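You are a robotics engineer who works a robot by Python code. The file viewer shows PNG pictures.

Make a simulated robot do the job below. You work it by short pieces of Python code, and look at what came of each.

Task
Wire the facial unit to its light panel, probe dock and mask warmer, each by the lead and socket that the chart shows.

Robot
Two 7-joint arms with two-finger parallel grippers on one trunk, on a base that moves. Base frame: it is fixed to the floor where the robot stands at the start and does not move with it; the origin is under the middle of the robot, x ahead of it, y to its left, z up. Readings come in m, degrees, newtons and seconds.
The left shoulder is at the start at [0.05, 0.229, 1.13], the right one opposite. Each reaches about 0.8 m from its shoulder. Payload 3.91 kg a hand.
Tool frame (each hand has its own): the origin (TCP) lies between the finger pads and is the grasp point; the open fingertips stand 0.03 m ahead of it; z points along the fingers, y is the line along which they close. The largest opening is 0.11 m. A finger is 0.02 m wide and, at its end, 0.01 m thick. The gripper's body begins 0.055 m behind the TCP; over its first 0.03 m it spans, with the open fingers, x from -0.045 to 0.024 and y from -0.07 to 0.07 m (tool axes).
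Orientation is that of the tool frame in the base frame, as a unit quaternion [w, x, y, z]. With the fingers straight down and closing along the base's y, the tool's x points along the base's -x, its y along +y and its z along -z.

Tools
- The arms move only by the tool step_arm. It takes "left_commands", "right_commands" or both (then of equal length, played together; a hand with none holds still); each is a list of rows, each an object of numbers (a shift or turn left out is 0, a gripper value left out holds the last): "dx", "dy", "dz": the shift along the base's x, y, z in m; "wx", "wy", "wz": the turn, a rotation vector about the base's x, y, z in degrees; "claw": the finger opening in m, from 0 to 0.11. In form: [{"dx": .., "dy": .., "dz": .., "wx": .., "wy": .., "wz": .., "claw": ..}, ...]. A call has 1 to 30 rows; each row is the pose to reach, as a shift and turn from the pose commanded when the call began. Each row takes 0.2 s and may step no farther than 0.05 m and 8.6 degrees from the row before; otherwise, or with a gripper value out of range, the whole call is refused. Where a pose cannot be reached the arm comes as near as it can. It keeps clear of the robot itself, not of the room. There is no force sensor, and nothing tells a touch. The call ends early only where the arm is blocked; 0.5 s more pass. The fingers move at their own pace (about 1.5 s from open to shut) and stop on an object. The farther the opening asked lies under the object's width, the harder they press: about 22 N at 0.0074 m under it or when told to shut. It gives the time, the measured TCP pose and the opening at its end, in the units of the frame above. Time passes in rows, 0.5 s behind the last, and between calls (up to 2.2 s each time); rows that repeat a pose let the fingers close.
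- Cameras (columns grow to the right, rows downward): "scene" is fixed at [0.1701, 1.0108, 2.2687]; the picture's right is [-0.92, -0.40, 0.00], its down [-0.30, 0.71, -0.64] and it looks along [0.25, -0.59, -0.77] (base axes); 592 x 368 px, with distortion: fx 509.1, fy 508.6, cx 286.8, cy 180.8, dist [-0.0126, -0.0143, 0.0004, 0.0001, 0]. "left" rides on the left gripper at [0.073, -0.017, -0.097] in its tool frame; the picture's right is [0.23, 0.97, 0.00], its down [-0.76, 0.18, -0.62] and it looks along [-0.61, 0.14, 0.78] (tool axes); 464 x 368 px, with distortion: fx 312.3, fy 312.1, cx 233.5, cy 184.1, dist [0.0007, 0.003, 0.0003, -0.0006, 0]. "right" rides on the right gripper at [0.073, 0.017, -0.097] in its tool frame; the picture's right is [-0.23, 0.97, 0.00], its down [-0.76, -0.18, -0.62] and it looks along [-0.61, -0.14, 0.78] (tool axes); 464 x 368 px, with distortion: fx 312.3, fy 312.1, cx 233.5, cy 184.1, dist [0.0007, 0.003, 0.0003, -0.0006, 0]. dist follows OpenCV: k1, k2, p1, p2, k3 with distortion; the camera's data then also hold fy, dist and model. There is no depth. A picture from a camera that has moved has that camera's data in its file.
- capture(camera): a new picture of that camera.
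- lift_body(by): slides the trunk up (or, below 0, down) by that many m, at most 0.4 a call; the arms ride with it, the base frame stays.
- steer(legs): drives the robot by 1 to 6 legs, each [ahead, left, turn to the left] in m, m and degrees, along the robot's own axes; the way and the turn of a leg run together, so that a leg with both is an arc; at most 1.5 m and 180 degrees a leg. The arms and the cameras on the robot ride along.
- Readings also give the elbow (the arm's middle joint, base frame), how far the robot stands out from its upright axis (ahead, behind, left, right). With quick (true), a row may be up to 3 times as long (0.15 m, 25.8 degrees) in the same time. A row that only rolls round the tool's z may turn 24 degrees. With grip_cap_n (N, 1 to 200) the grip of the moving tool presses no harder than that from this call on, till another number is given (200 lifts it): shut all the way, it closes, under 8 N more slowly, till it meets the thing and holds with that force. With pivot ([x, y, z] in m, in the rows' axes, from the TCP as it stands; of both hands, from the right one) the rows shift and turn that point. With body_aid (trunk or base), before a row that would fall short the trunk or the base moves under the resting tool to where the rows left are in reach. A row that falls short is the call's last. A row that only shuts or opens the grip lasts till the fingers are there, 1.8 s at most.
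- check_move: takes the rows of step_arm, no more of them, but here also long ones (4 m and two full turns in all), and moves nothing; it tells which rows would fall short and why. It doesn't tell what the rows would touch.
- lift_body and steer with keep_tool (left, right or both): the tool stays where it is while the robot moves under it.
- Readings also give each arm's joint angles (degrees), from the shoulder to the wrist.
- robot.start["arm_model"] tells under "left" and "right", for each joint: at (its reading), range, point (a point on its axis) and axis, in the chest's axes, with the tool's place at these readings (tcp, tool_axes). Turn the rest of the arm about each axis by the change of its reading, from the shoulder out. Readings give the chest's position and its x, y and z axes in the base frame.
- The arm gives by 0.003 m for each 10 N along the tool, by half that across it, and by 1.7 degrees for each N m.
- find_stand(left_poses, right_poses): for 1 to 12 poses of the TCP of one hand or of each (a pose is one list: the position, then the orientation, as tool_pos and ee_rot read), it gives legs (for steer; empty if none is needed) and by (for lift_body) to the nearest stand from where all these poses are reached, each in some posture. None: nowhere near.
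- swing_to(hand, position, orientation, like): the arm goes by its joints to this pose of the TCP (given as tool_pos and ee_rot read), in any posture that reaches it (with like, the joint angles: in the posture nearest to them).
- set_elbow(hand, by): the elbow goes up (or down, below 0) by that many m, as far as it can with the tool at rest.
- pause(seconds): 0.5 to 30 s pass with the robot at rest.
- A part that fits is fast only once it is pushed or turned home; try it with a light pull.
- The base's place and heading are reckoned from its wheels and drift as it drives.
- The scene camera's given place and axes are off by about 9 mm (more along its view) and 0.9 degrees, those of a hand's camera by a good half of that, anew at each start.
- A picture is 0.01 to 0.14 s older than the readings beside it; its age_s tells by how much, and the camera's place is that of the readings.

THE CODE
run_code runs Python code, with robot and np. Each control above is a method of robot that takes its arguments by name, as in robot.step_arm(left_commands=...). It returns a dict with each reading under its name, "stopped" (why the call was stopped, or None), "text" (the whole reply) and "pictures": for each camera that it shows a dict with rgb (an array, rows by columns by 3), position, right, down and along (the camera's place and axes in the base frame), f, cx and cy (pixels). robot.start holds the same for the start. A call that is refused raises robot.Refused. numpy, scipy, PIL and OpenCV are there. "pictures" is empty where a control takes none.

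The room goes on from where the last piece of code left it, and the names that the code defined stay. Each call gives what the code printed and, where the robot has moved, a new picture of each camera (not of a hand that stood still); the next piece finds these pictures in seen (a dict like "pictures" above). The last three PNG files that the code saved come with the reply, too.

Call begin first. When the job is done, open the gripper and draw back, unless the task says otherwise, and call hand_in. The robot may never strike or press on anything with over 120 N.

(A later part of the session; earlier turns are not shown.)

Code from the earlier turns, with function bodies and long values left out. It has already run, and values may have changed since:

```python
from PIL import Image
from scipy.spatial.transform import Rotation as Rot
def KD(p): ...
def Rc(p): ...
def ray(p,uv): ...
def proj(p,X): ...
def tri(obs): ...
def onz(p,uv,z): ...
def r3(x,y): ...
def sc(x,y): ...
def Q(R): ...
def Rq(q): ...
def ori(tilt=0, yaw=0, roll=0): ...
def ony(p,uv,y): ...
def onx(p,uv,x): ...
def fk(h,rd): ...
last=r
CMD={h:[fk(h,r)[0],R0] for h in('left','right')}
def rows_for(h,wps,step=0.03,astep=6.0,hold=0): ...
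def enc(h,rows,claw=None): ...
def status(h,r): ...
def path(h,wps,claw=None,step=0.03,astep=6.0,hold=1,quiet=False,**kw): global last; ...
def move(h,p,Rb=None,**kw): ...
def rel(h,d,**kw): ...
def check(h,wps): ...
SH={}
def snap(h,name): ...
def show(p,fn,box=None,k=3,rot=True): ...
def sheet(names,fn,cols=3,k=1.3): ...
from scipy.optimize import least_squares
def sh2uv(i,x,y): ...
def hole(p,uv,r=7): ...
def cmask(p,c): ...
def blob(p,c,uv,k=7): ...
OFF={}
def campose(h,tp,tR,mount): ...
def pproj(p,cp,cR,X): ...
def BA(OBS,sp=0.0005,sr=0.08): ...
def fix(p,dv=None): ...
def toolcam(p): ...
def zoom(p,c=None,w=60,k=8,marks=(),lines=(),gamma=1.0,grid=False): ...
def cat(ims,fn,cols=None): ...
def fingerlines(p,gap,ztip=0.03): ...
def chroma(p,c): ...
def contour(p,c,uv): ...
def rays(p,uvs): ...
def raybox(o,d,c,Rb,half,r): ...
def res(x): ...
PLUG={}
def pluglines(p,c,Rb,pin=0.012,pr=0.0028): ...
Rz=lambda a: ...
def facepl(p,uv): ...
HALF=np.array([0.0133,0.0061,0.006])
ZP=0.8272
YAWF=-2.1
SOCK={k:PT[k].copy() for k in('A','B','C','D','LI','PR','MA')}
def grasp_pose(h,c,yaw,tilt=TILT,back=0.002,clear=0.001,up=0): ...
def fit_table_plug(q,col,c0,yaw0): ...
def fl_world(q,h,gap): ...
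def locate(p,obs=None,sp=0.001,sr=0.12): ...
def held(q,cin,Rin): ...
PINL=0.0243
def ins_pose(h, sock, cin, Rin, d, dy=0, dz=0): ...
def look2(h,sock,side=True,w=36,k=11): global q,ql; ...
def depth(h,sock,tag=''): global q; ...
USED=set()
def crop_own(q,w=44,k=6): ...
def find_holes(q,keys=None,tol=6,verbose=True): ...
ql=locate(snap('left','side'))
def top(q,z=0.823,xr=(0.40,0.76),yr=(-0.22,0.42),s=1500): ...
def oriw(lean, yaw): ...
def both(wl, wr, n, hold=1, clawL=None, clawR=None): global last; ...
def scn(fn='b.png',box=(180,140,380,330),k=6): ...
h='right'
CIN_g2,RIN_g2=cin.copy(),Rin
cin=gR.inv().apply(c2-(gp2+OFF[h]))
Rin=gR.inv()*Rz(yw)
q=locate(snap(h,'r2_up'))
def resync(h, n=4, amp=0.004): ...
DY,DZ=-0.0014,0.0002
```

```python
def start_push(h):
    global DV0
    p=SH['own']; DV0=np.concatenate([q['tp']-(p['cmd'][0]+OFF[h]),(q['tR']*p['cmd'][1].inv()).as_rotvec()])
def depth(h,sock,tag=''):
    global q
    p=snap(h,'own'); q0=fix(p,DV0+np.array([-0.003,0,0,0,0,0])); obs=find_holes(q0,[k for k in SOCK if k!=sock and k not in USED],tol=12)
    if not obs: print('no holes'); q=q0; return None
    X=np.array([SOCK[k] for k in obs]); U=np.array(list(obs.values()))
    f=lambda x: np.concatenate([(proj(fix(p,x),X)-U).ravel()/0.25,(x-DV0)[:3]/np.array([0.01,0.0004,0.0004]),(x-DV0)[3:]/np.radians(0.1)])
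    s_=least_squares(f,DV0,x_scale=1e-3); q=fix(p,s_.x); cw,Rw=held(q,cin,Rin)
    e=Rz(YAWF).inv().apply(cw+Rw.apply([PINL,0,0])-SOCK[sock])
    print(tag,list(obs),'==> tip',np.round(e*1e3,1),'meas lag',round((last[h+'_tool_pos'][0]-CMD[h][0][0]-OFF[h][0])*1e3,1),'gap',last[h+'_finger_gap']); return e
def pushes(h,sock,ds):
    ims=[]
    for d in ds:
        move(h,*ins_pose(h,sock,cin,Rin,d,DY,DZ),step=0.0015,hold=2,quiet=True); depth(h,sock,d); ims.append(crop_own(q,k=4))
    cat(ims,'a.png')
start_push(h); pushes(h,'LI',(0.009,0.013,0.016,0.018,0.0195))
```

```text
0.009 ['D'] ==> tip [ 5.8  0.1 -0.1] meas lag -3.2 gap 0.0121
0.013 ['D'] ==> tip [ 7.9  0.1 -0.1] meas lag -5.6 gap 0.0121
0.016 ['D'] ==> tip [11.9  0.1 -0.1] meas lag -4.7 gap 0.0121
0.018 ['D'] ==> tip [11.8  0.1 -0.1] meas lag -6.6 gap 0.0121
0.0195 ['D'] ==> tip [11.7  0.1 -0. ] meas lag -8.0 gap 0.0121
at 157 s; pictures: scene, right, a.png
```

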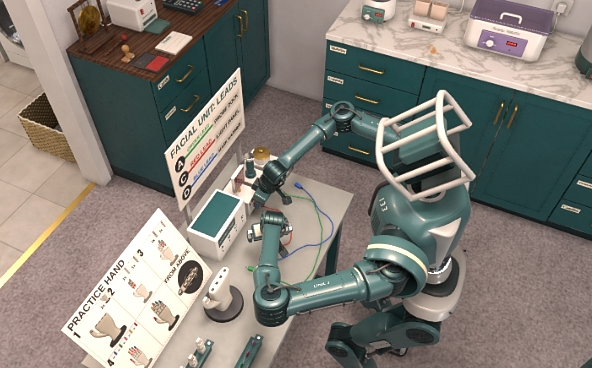

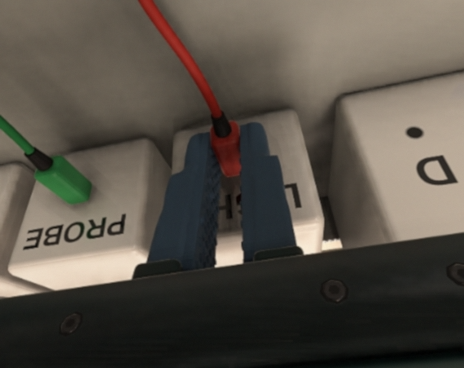

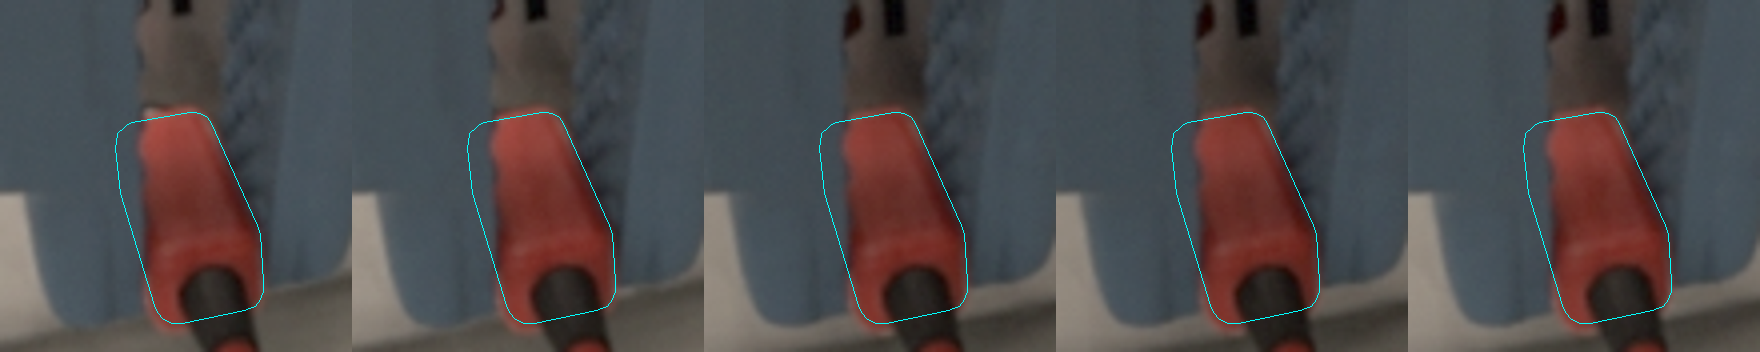

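```python
pushes(h,'LI',(0.0102,0.018,0.0125))
def release(h,claw=0.028):
    move(h,CMD[h][0],claw=claw,hold=3,quiet=True)
    rel(h,[-0.015,0,0.04],step=0.01,quiet=True)
release(h); USED.add('LI')
path(h,[([0.62,-0.03,0.96],ori(15,0)),([0.53,-0.06,1.0],ori(0,15))],claw=0.11,hold=3)
def flush(q,sock,w=36,k=11):
    cw=SOCK[sock]+Rz(YAWF).apply([-HALF[0],0,0])
    return [zoom(q,proj(q,cw)[0],w=w,k=k,gamma=0.8),zoom(q,proj(q,cw)[0],w=w,k=k,lines=pluglines(q,cw,Rz(YAWF))[:1],gamma=0.8)]
ql=locate(snap('left','side')); cat(flush(ql,'LI'),'b.png')
path('left',[([0.57,0.17,0.95],ori(15,-30)),([0.53,0.15,0.99],ori(-3,-5))],hold=2)
qL=locate(snap('left','tl')); qR=locate(snap('right','tr'))
cat([top(qL),top(qR)],'c.png',1)
```

```text
0.0102 ['D'] ==> tip [12.   0.3 -0.1] meas lag 0.8 gap 0.0121
0.018 ['D'] ==> tip [11.8  0.1 -0. ] meas lag -6.5 gap 0.0121
0.0125 ['D'] ==> tip [11.9  0.3 -0.1] meas lag -1.3 gap 0.0121
right cmd [ 0.53 -0.06  1.  ] meas-cmd mm [-0.8 -1.1 -1. ] fk-cmd [ 0.3 -1.8 -0.5] rot [0.1  0.13 0.17] gap 0.11 q [100.2, 41.3, -92.2, 117.8, -81.1, 90.4, -118.8] elb [0.4376, -0.3467, 1.1811] chz 1.1412  
locate left ['B', 'D'] dv [1.1 0.7 0.4] [ 0.09 -0.03 -0.01] res [ 0.   0.2  0.  -0.2]
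left cmd [0.53 0.15 0.99] meas-cmd mm [ 0.2 -0.7  0.4] fk-cmd [ 0.7 -1.4  0.9] rot [-0.13 -0.01  0.07] gap 0.11 q [104.0, 30.2, -99.1, 111.4, -76.5, 84.6, -105.5] elb [0.4674, 0.437, 1.2068] chz 1.145  
no holes
locate right ['MA'] dv [ 0.1  0.4 -0.1] [0.02 0.   0.02] res [0. 0.]
at 170 s; pictures: scene, right, left, a.png, b.png, c.png
```

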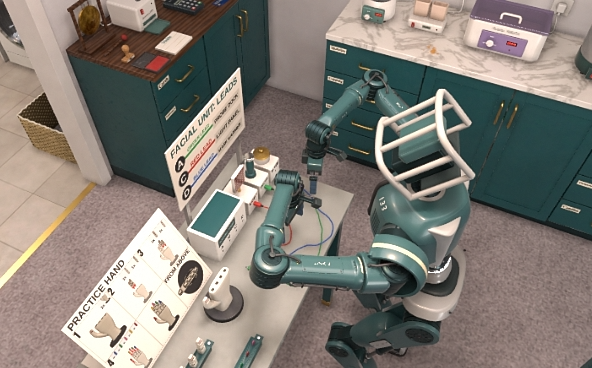

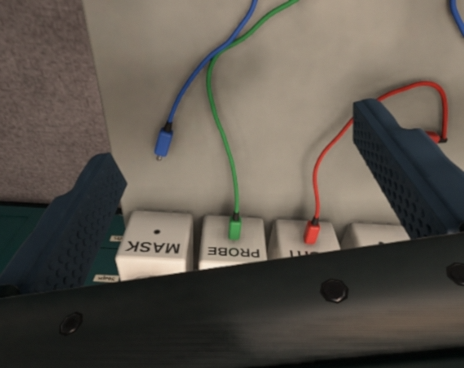

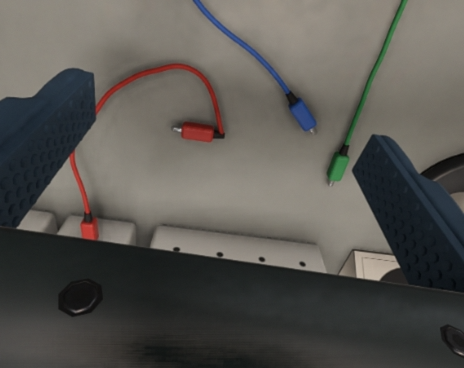

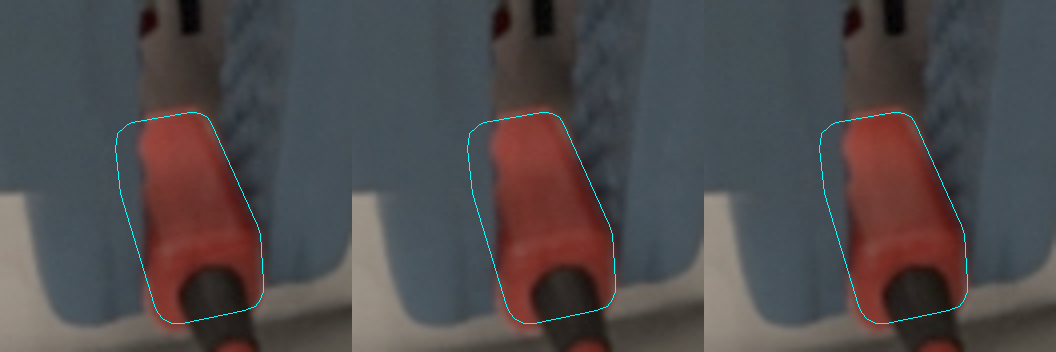

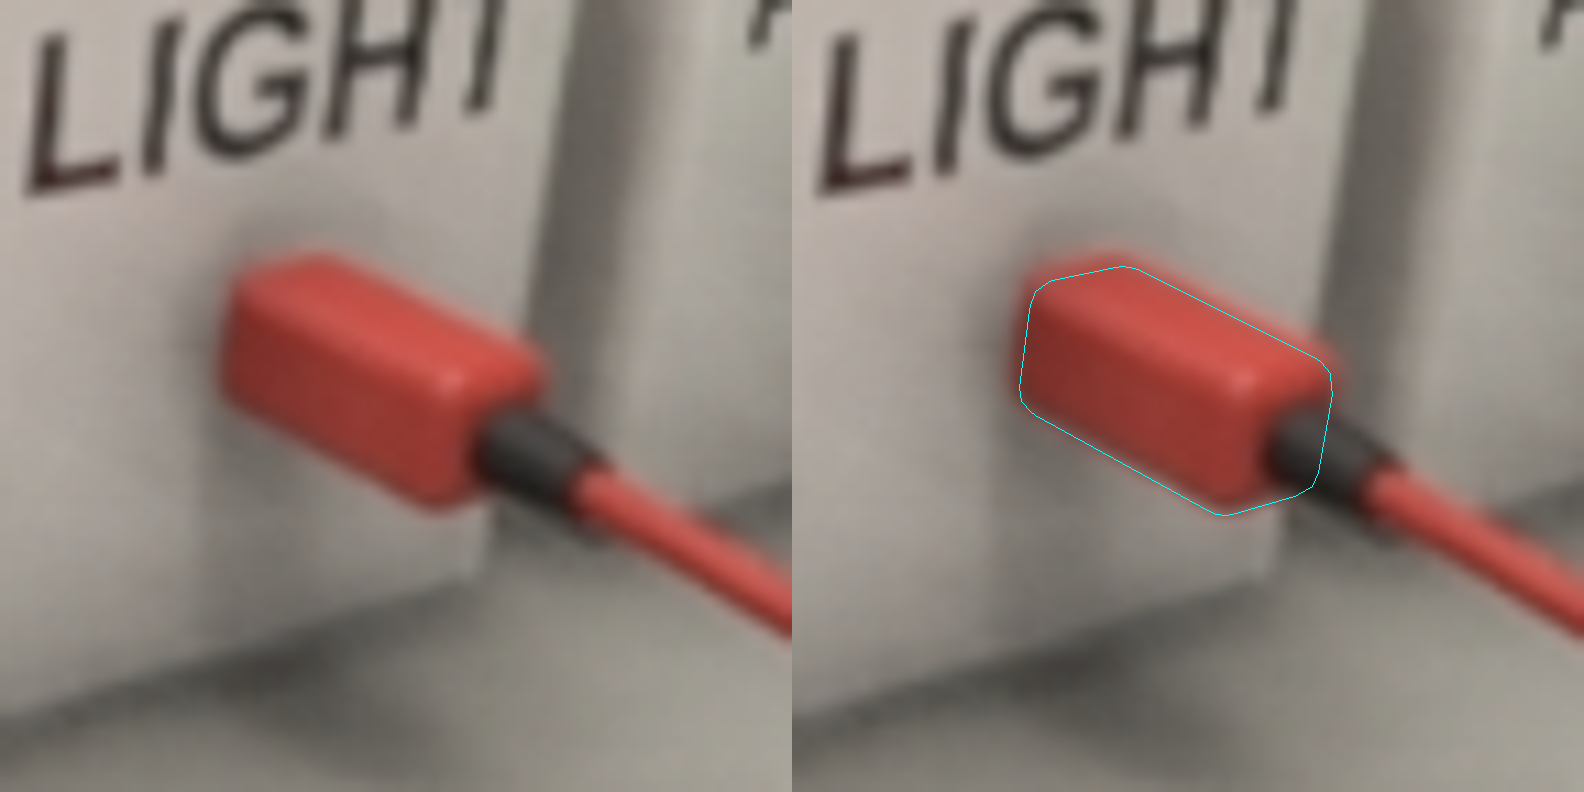

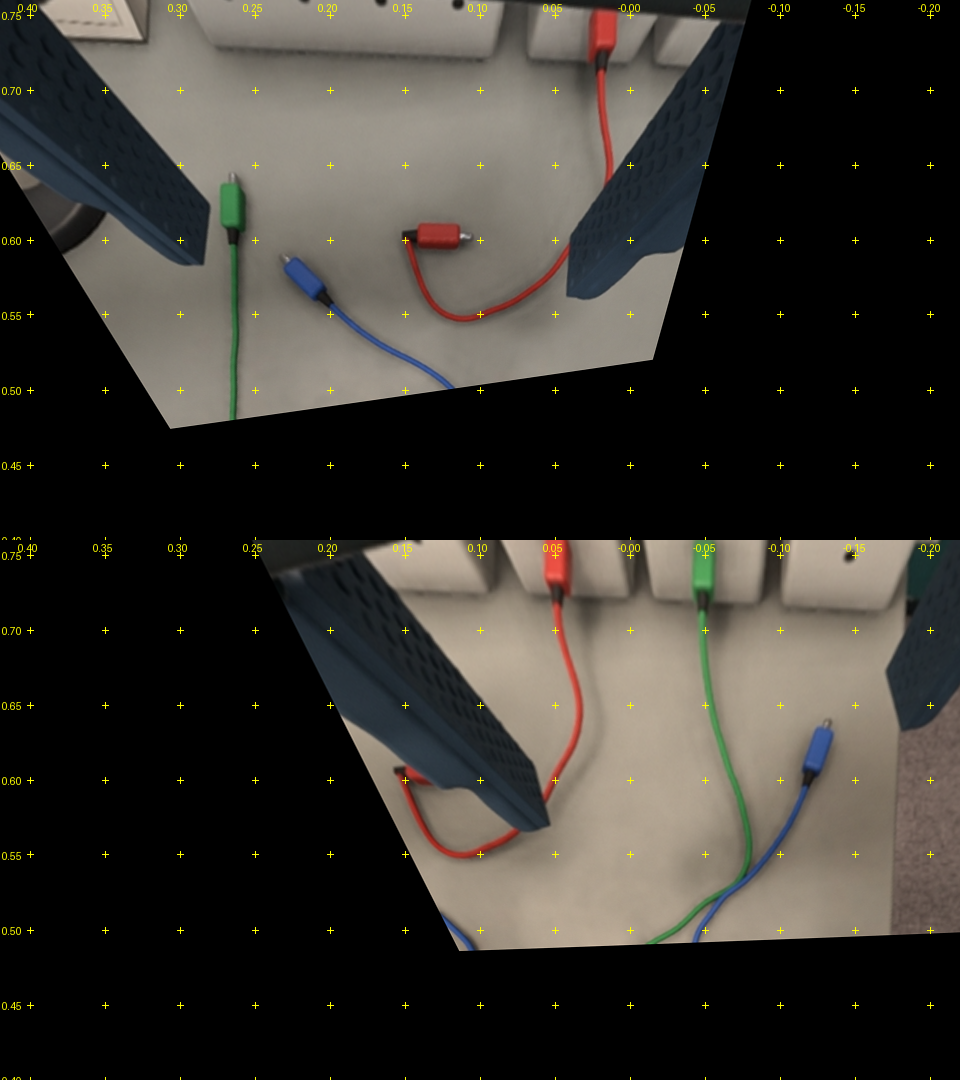

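```python
c,yw=fit_table_plug(qL,'r',[0.602,0.128,ZP],-91)
PLUG['b1']=fit_table_plug(qL,'b',[0.575,0.216,ZP],42); PLUG['g1']=fit_table_plug(qL,'g',*PLUG['g1']); PLUG['b2']=fit_table_plug(qR,'b',[0.62,-0.125,ZP],-18)
path('left',[([0.50,0.30,1.05],ori(10,0)),([0.48,0.46,1.10],ori(15,0))])
h='right'
gp,gR=grasp_pose(h,c,yw,back=0.001)
w=[([0.56,0.03,0.98],ori(8,-45)),(gp+[0,0.008,0.07],gR),(gp+[0,0.008,0.03],gR)]
check(h,w+[(gp,gR),(gp+[0,0,0.03],gR),ins_pose(h,'C',cin,Rin,-0.04),ins_pose(h,'C',cin,Rin,0.02)])
```

```text
plug fit [0.6007 0.128 ] -91.6 med 0.11 84
plug fit [0.5744 0.2173] 45.3 med 0.13 68
plug fit [0.6192 0.2632] 0.7 med 0.21 70
plug fit [ 0.6197 -0.1248] -18.7 med 0.13 59
left cmd [0.48 0.46 1.1 ] meas-cmd mm [-1.3 -1.   1.1] fk-cmd [-0.7 -0.9  0.5] rot [-0.11  0.05 -0.01] gap 0.11 q [120.1, 91.4, -88.6, 125.3, -80.6, 103.5, -144.8] elb [0.2084, 0.6095, 1.1495] chz 1.1414  
every row is in reach
at 173 s; pictures: scene, left
```

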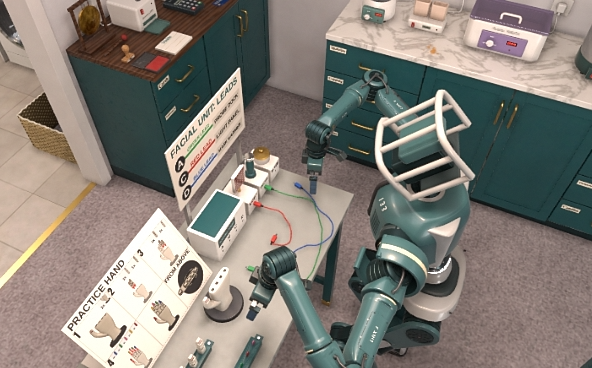

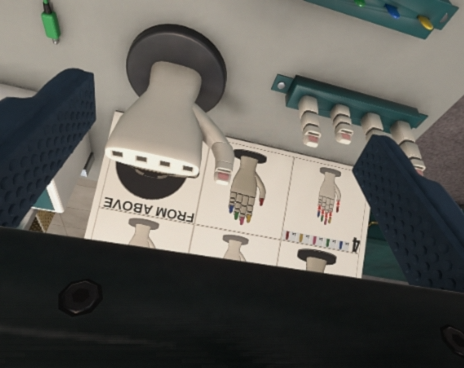

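```python
path(h,w,claw=0.03,step=0.025,hold=3)
q=fix(snap(h,'t')); c2,yw2=fit_table_plug(q,'r',c,yw)
zoom(q,proj(q,c)[0],w=80,k=6,lines=pluglines(q,c2,Rz(yw2),0.011)).save('a.png')
```

```text
right cmd [0.6009 0.1489 0.8835] meas-cmd mm [ 0.8 -1.1 -1.1] fk-cmd [ 0.5 -0.6 -0.9] rot [-0.12  0.02  0.27] gap 0.0304 q [89.5, -15.6, -106.8, 56.9, -86.9, 95.1, -16.7] elb [0.4898, -0.0565, 1.1296] chz 1.1398  
plug fit [0.6018 0.1234] -91.5 med 0.1 123
at 178 s; pictures: scene, right, a.png
```

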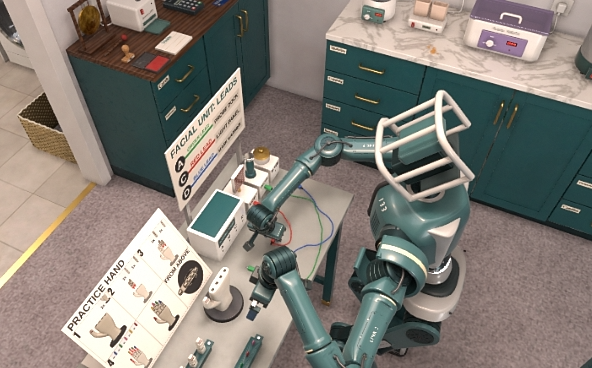

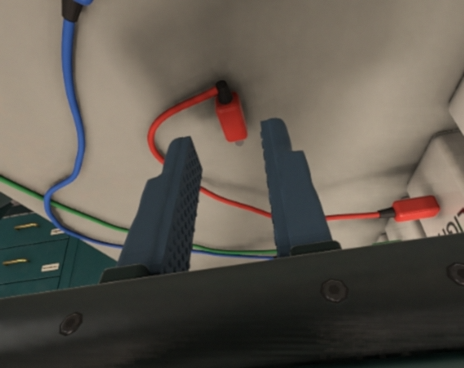

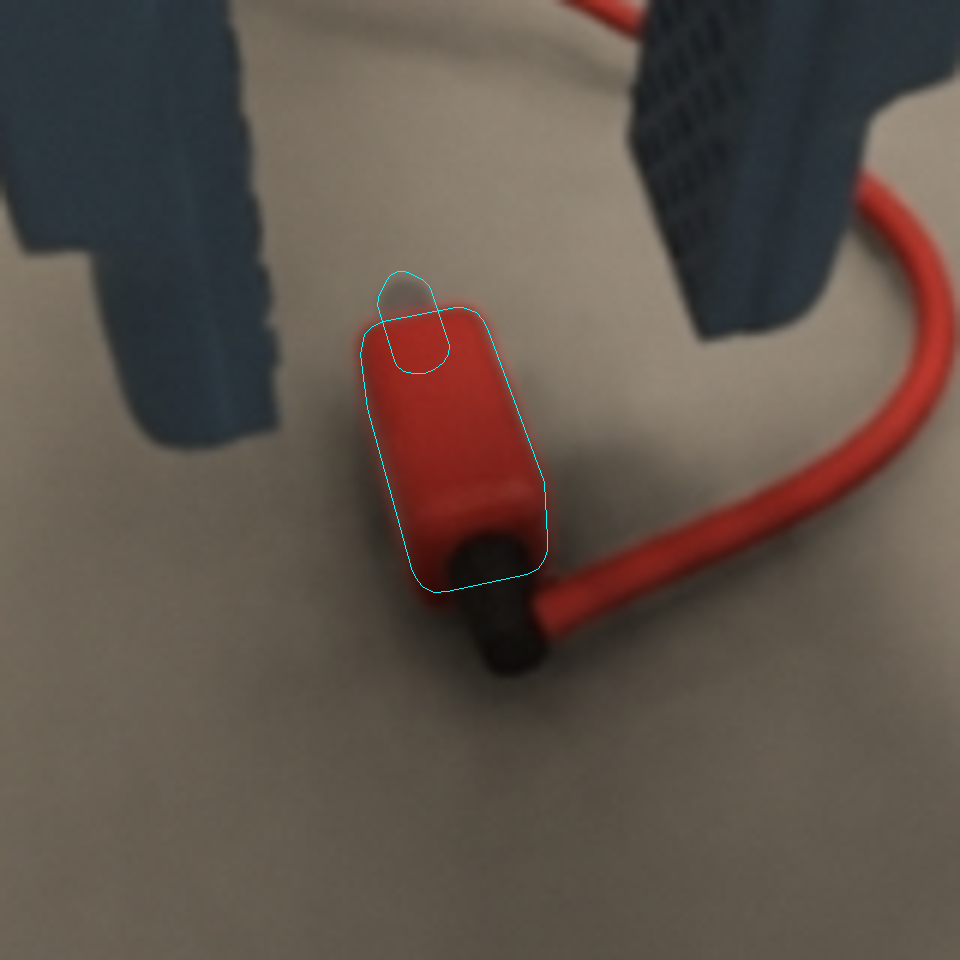

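```python
c=np.array([0.6015,0.1252,ZP]); yw=-91.5
gp,gR=grasp_pose(h,c,yw,back=0.002)
path(h,[(gp+[0,0,0.018],gR),(gp,gR)],claw=0.022,step=0.007,hold=2)
q=fix(snap(h,'t')); c2,yw2=fit_table_plug(q,'r',c,yw)
print(gR.inv().apply(c2-(gp+OFF[h])))
zoom(q,proj(q,c)[0],w=80,k=6,lines=pluglines(q,c2,Rz(yw2),0.011),gamma=0.8).save('a.png')
```

```text
right cmd [0.6017 0.1391 0.8535] meas-cmd mm [-0.8 -1.5 -0.9] fk-cmd [ 1.6 -1.4 -0.4] rot [-0.12  0.02  0.18] gap 0.0225 q [86.7, -14.4, -108.9, 57.3, -88.7, 92.3, -16.7] elb [0.4925, -0.0645, 1.1191] chz 1.1398  
plug fit [0.6015 0.125 ] -91.7 med 0.13 144
[-0.0027 -0.      0.0289]
at 180 s; pictures: scene, right, a.png
```

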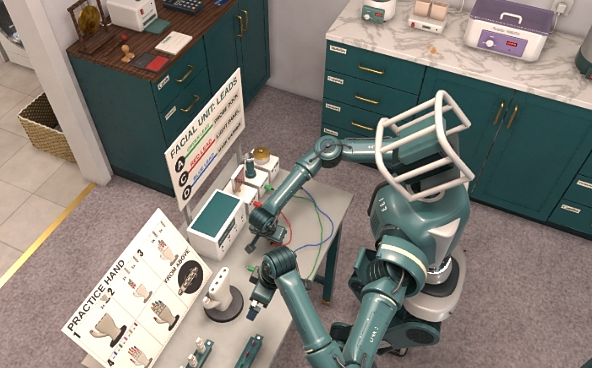

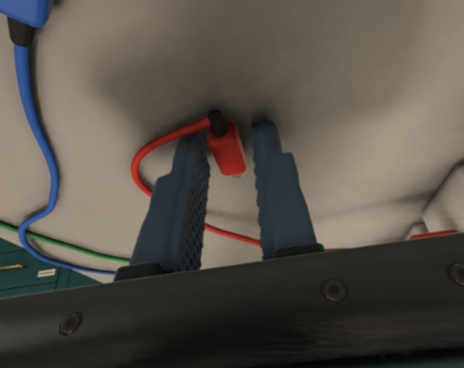

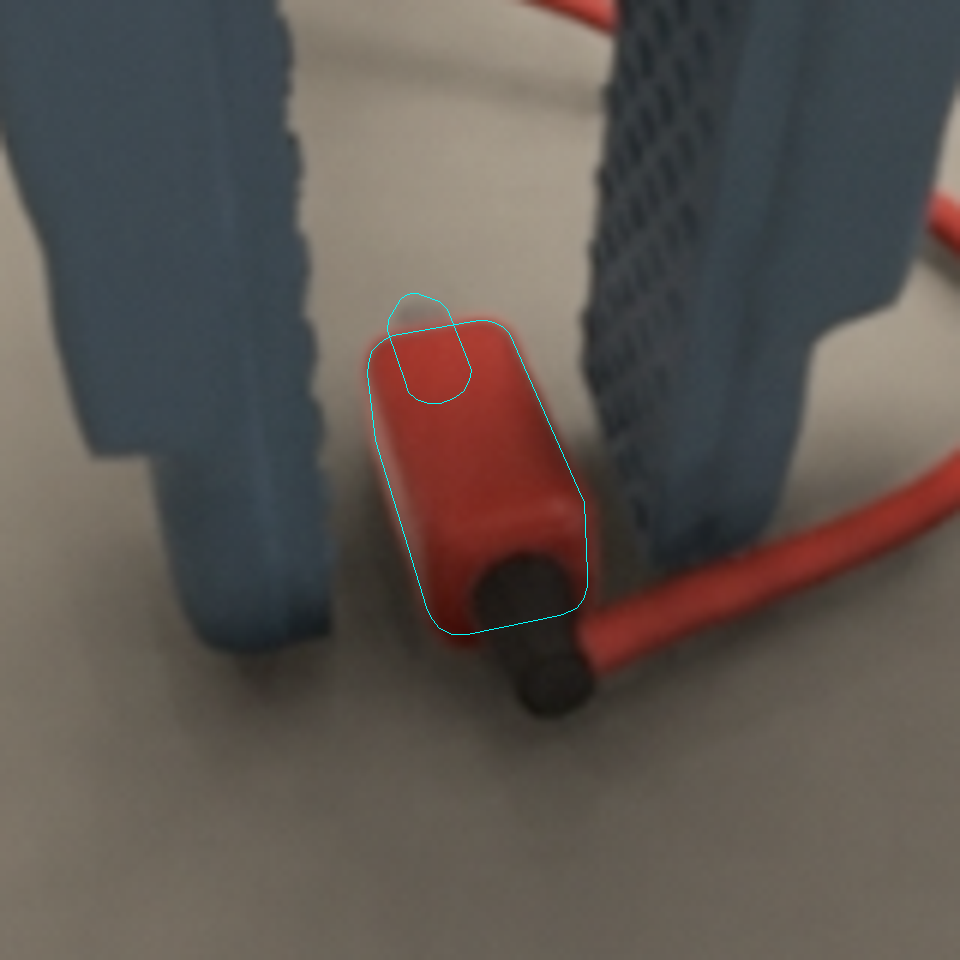

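```python
move(h,gp,gR,claw=0.0,hold=4)
cin=gR.inv().apply(c2-(gp+OFF[h])); cin[1]=CIN_g2[1]; Rin=gR.inv()*Rz(yw)
rel(h,[0,0,0.032],step=0.01,hold=1,quiet=True)
DY,DZ=-0.001,0.0
path(h,[ins_pose(h,'C',cin,Rin,-0.06,-0.01,0.002)],step=0.012,astep=6,hold=1)
path(h,[ins_pose(h,'C',cin,Rin,-0.03,DY,DZ),ins_pose(h,'C',cin,Rin,-0.006,DY,DZ)],step=0.008,hold=3)
look2(h,'C',side=False)
```

```text
right cmd [0.6017 0.1391 0.8535] meas-cmd mm [-0.9 -1.4 -0.7] fk-cmd [ 1.1 -1.6 -0.4] rot [-0.12  0.02  0.18] gap 0.0121 q [86.7, -14.4, -108.9, 57.3, -88.6, 92.4, -16.7] elb [0.4925, -0.0645, 1.1191] chz 1.1398  
right cmd [0.627  0.1567 0.8849] meas-cmd mm [-1.  -0.6  0. ] fk-cmd [ 0.1 -0.9 -0.2] rot [ 0.02 -0.04  0.01] gap 0.0121 q [94.8, -3.4, -109.9, 81.5, -103.1, 70.3, -88.2] elb [0.5053, -0.1215, 1.1581] chz 1.1398  
right cmd [0.6813 0.1637 0.8829] meas-cmd mm [-0.1 -0.9 -0.3] fk-cmd [ 1.4 -1.2  0.5] rot [ 0.02 -0.04  0.01] gap 0.0121 q [92.0, -7.2, -109.0, 65.3, -100.4, 68.6, -100.4] elb [0.501, -0.0981, 1.142] chz 1.1398  
locate right ['A', 'B', 'C'] dv [ 3.1  0.8 -1.3] [ 0.15 -0.01  0.03] res [ 0.6 -0.  -1.5  0.4  1.  -0.4]
model tip - socket (face frame) mm [-2.9 -0.  -1.3]
at 188 s; pictures: scene, right, a.png, b.png
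```

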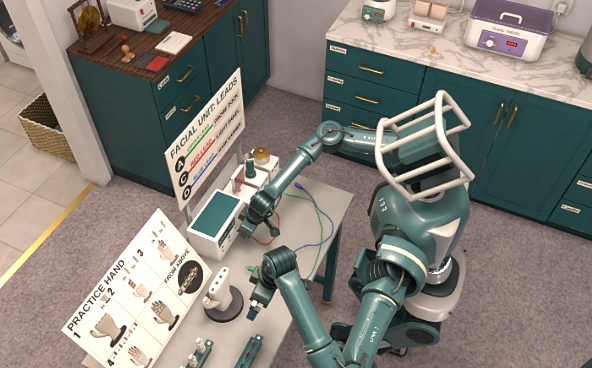

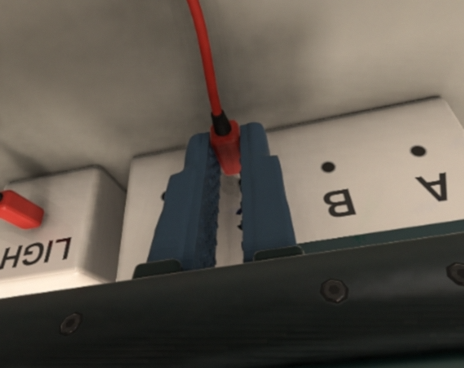

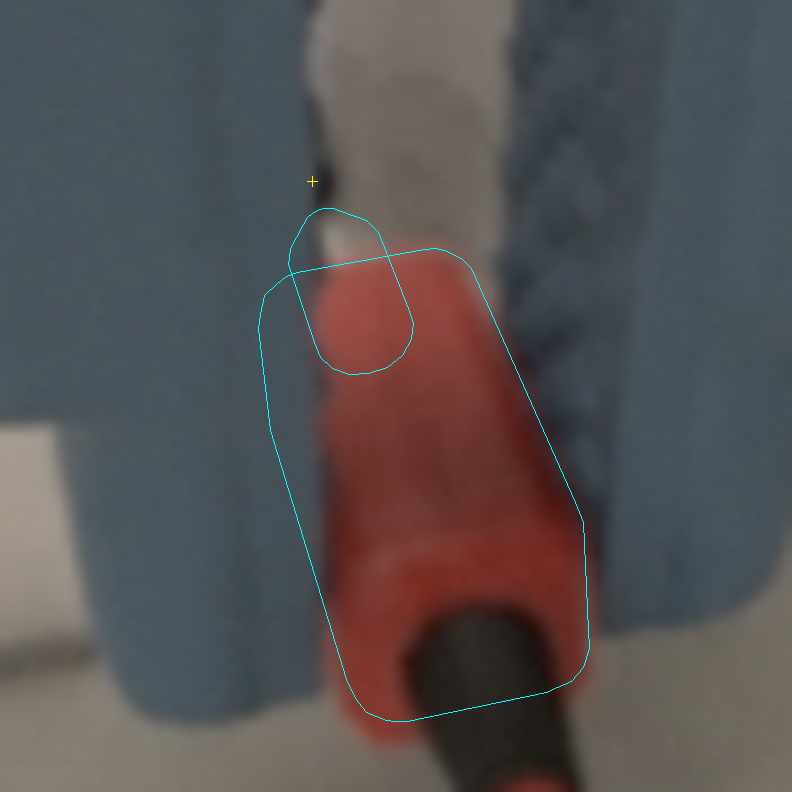

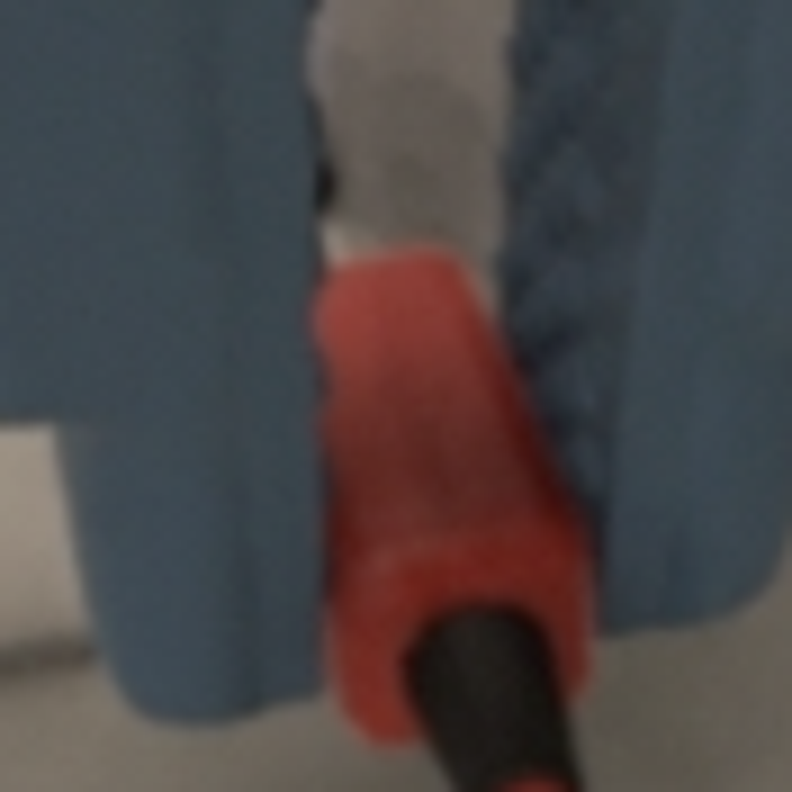

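```python
USED.add('C')
look2(h,'C',side=False)
```

```text
locate right ['A', 'B'] dv [-0.1 -0.4  0.8] [ 0.03 -0.01 -0.  ] res [ 0.1  0.  -0.1 -0. ]
model tip - socket (face frame) mm [-6.1 -1.4  0.8]
at 188 s; pictures: a.png, b.png
```

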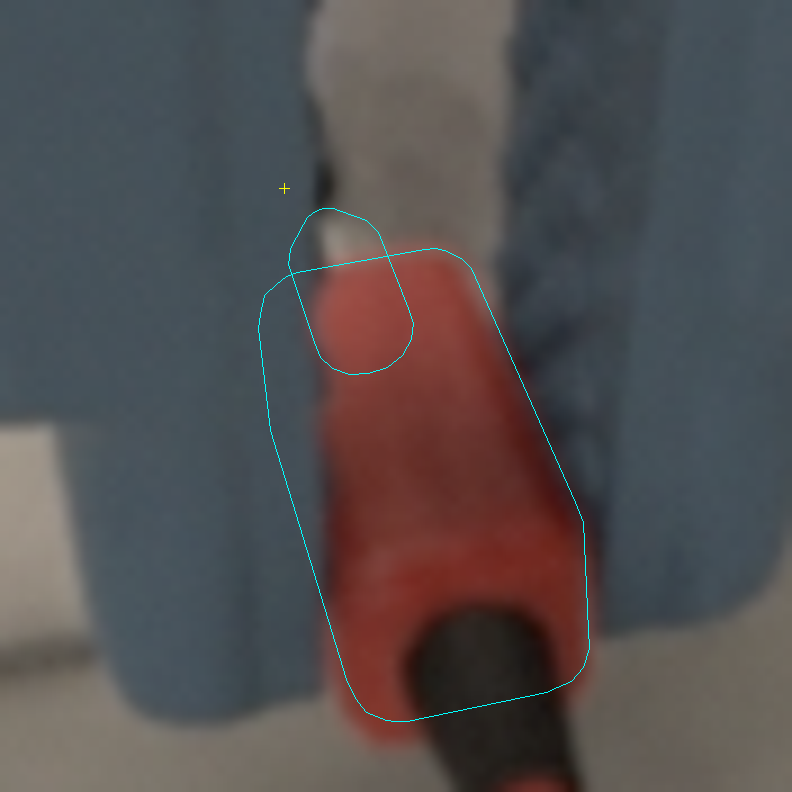

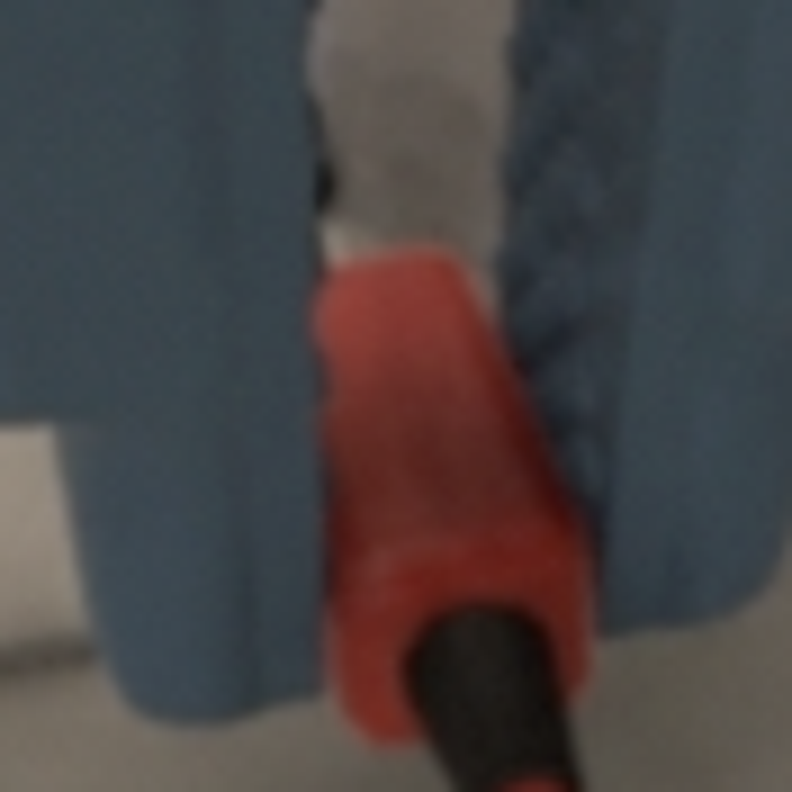

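```python
DY,DZ=0.0003,-0.0004
path(h,[ins_pose(h,'C',cin,Rin,-0.0015,DY,DZ)],step=0.0015,hold=2)
look2(h,'C',side=False); i1=Image.open('a.png').copy()
cw,Rw=held(q,cin,Rin); e=Rz(YAWF).inv().apply(cw+Rw.apply([PINL,0,0])-SOCK['C'])
if abs(e[1])<0.0008 and abs(e[2]-0.0003)<0.0008:
    path(h,[ins_pose(h,'C',cin,Rin,0.004,DY,DZ)],step=0.0015,hold=2)
    look2(h,'C',side=False); cat([i1,Image.open('a.png').copy()],'a.png')
```

```text
right cmd [0.6858 0.1648 0.8825] meas-cmd mm [-0.3  0.5  0.8] fk-cmd [ 1.1 -1.4 -0.5] rot [ 0.02 -0.04  0.01] gap 0.0121 q [91.6, -7.8, -109.0, 63.6, -100.2, 68.5, -101.5] elb [0.5036, -0.0971, 1.1409] chz 1.1398  
locate right ['A', 'B'] dv [-0.8  0.3  0.4] [0.03 0.   0.02] res [ 0.1  0.  -0.1 -0. ]
model tip - socket (face frame) mm [-2.3  0.6 -0. ]
right cmd [0.6913 0.1646 0.8825] meas-cmd mm [-1.8 -1.3 -0.7] fk-cmd [-0.2 -1.4 -0.1] rot [-0.07 -0.03 -0.12] gap 0.0121 q [91.4, -8.1, -108.9, 62.3, -100.0, 68.4, -102.5] elb [0.5016, -0.0957, 1.1387] chz 1.1398  
locate right ['A', 'B'] dv [-1.4 -0.3  0.5] [0.03 0.   0.03] res [ 0.2  0.  -0.2 -0. ]
model tip - socket (face frame) mm [ 2.6 -0.   0.1]
at 191 s; pictures: scene, right, b.png, a.png
```

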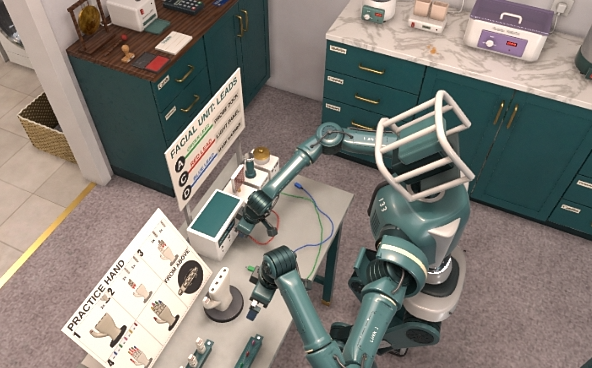

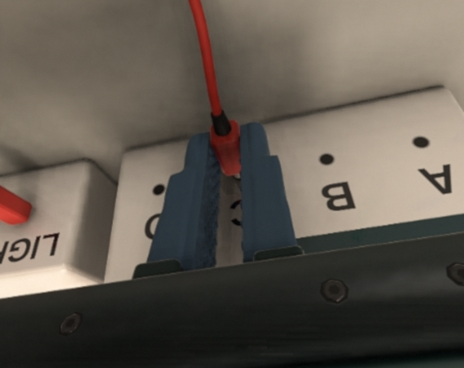

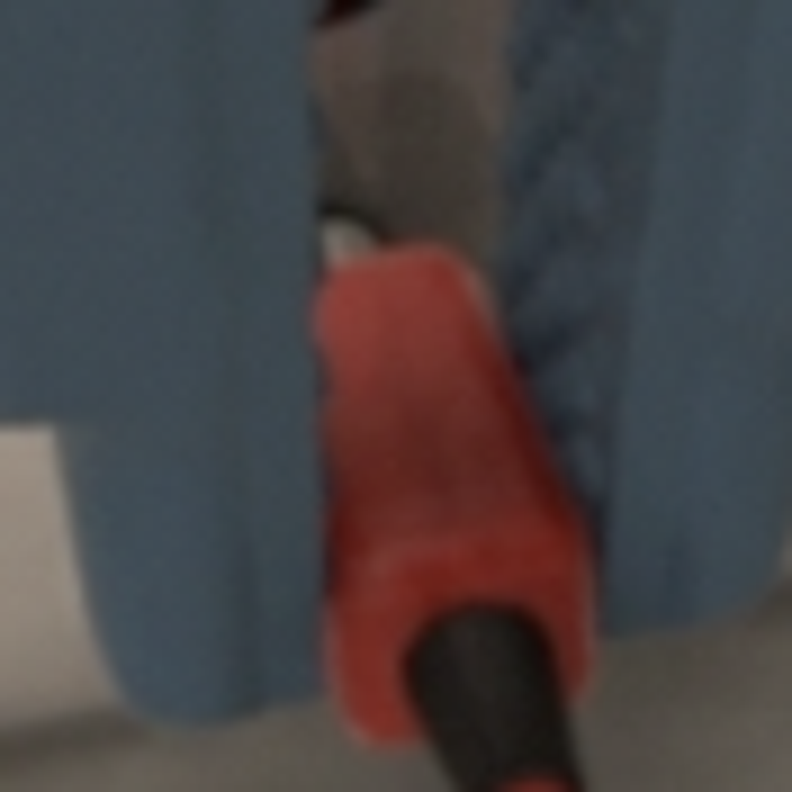

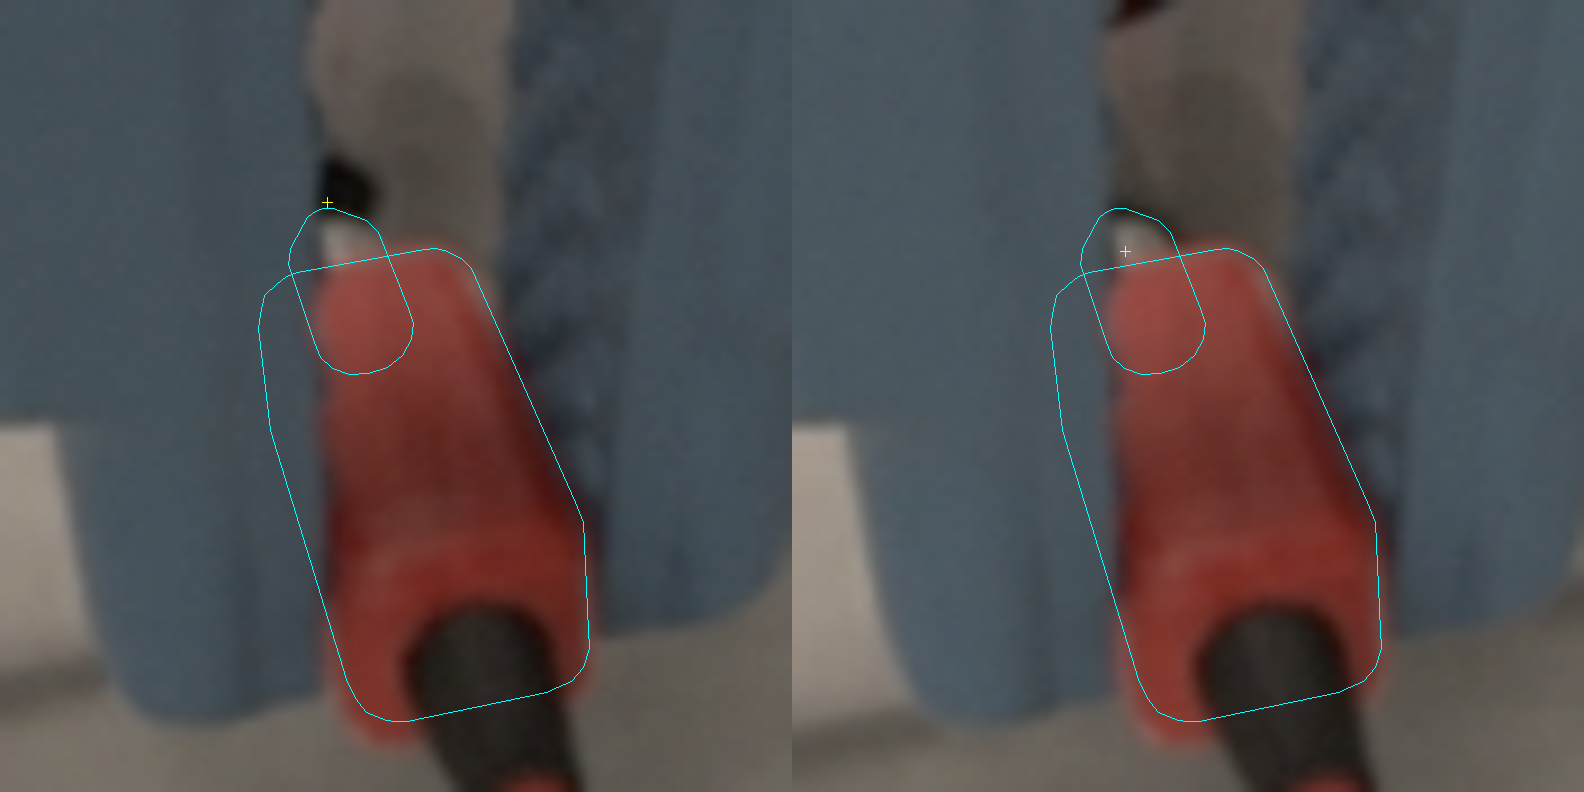

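```python
start_push(h); pushes(h,'C',(0.009,0.013,0.016,0.018,0.0195))
```

```text
0.009 ['A', 'B'] ==> tip [ 5.7 -0.2  0.3] meas lag -3.0 gap 0.0121
0.013 ['A', 'B', 'D'] ==> tip [ 8.3 -0.3  0.6] meas lag -3.7 gap 0.0121
0.016 ['A', 'B', 'D'] ==> tip [10.8 -0.3  0.6] meas lag -4.8 gap 0.0121
0.018 ['A', 'B', 'D'] ==> tip [10.8 -0.3  0.6] meas lag -6.7 gap 0.0121
0.0195 ['A', 'B', 'D'] ==> tip [10.8 -0.3  0.6] meas lag -8.1 gap 0.0121
at 196 s; pictures: scene, right, a.png
```

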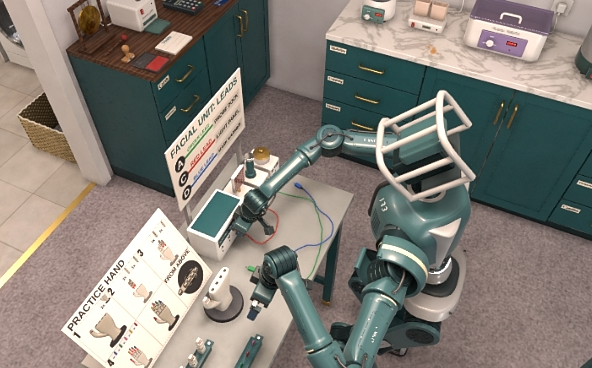

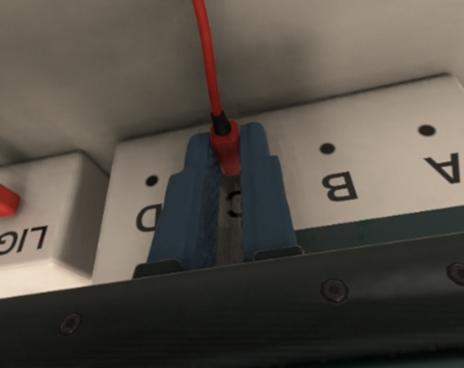

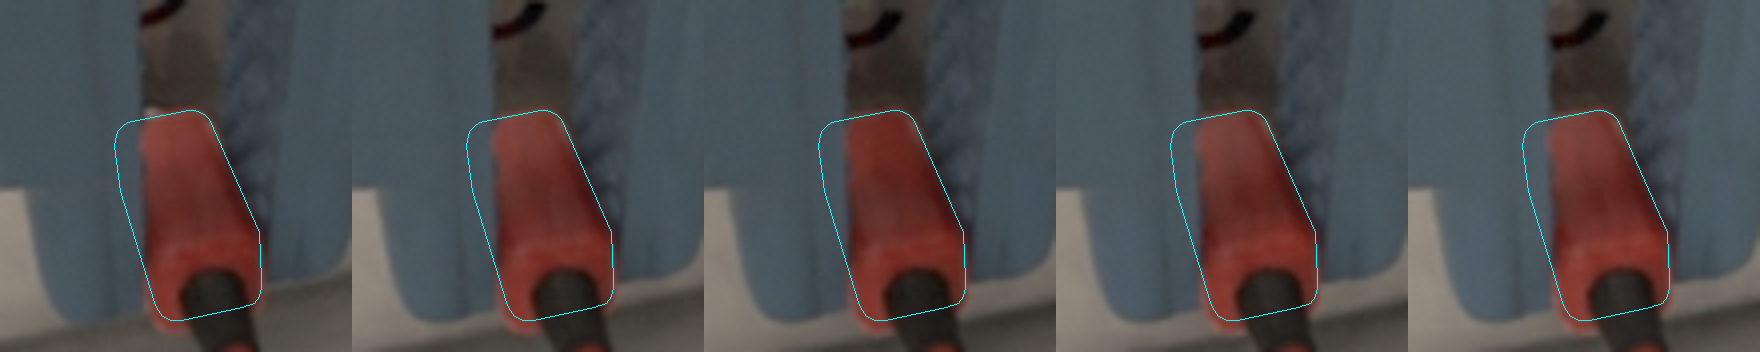

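```python
pushes(h,'C',(0.0092,0.018,0.0115))
release(h)
path(h,[([0.61,0.12,0.95],ori(18,10)),([0.62,0.04,0.93],ori(20,50))],claw=0.11,hold=3)
qR=locate(snap(h,'side')); cat(flush(qR,'C'),'b.png')
```

```text
0.0092 ['A', 'B', 'D'] ==> tip [10.8 -0.3  0.6] meas lag 1.7 gap 0.0121
0.018 ['A', 'B', 'D'] ==> tip [10.8 -0.3  0.6] meas lag -6.7 gap 0.0121
0.0115 ['A', 'B', 'D'] ==> tip [10.8 -0.3  0.6] meas lag -0.5 gap 0.0121
right cmd [0.62 0.04 0.93] meas-cmd mm [-0.8 -0.6  0.3] fk-cmd [-0.4 -0.2  0.3] rot [ 0.06 -0.17 -0.17] gap 0.1099 q [97.8, 27.9, -106.1, 103.5, -95.8, 58.3, -151.8] elb [0.4771, -0.2866, 1.1797] chz 1.1451  
locate right ['A', 'B', 'D'] dv [ 1.5 -1.   0.3] [ 0.02 -0.04 -0.11] res [-0.   0.1 -0.1  0.   0.  -0.1]
at 207 s; pictures: scene, right, a.png, b.png
```

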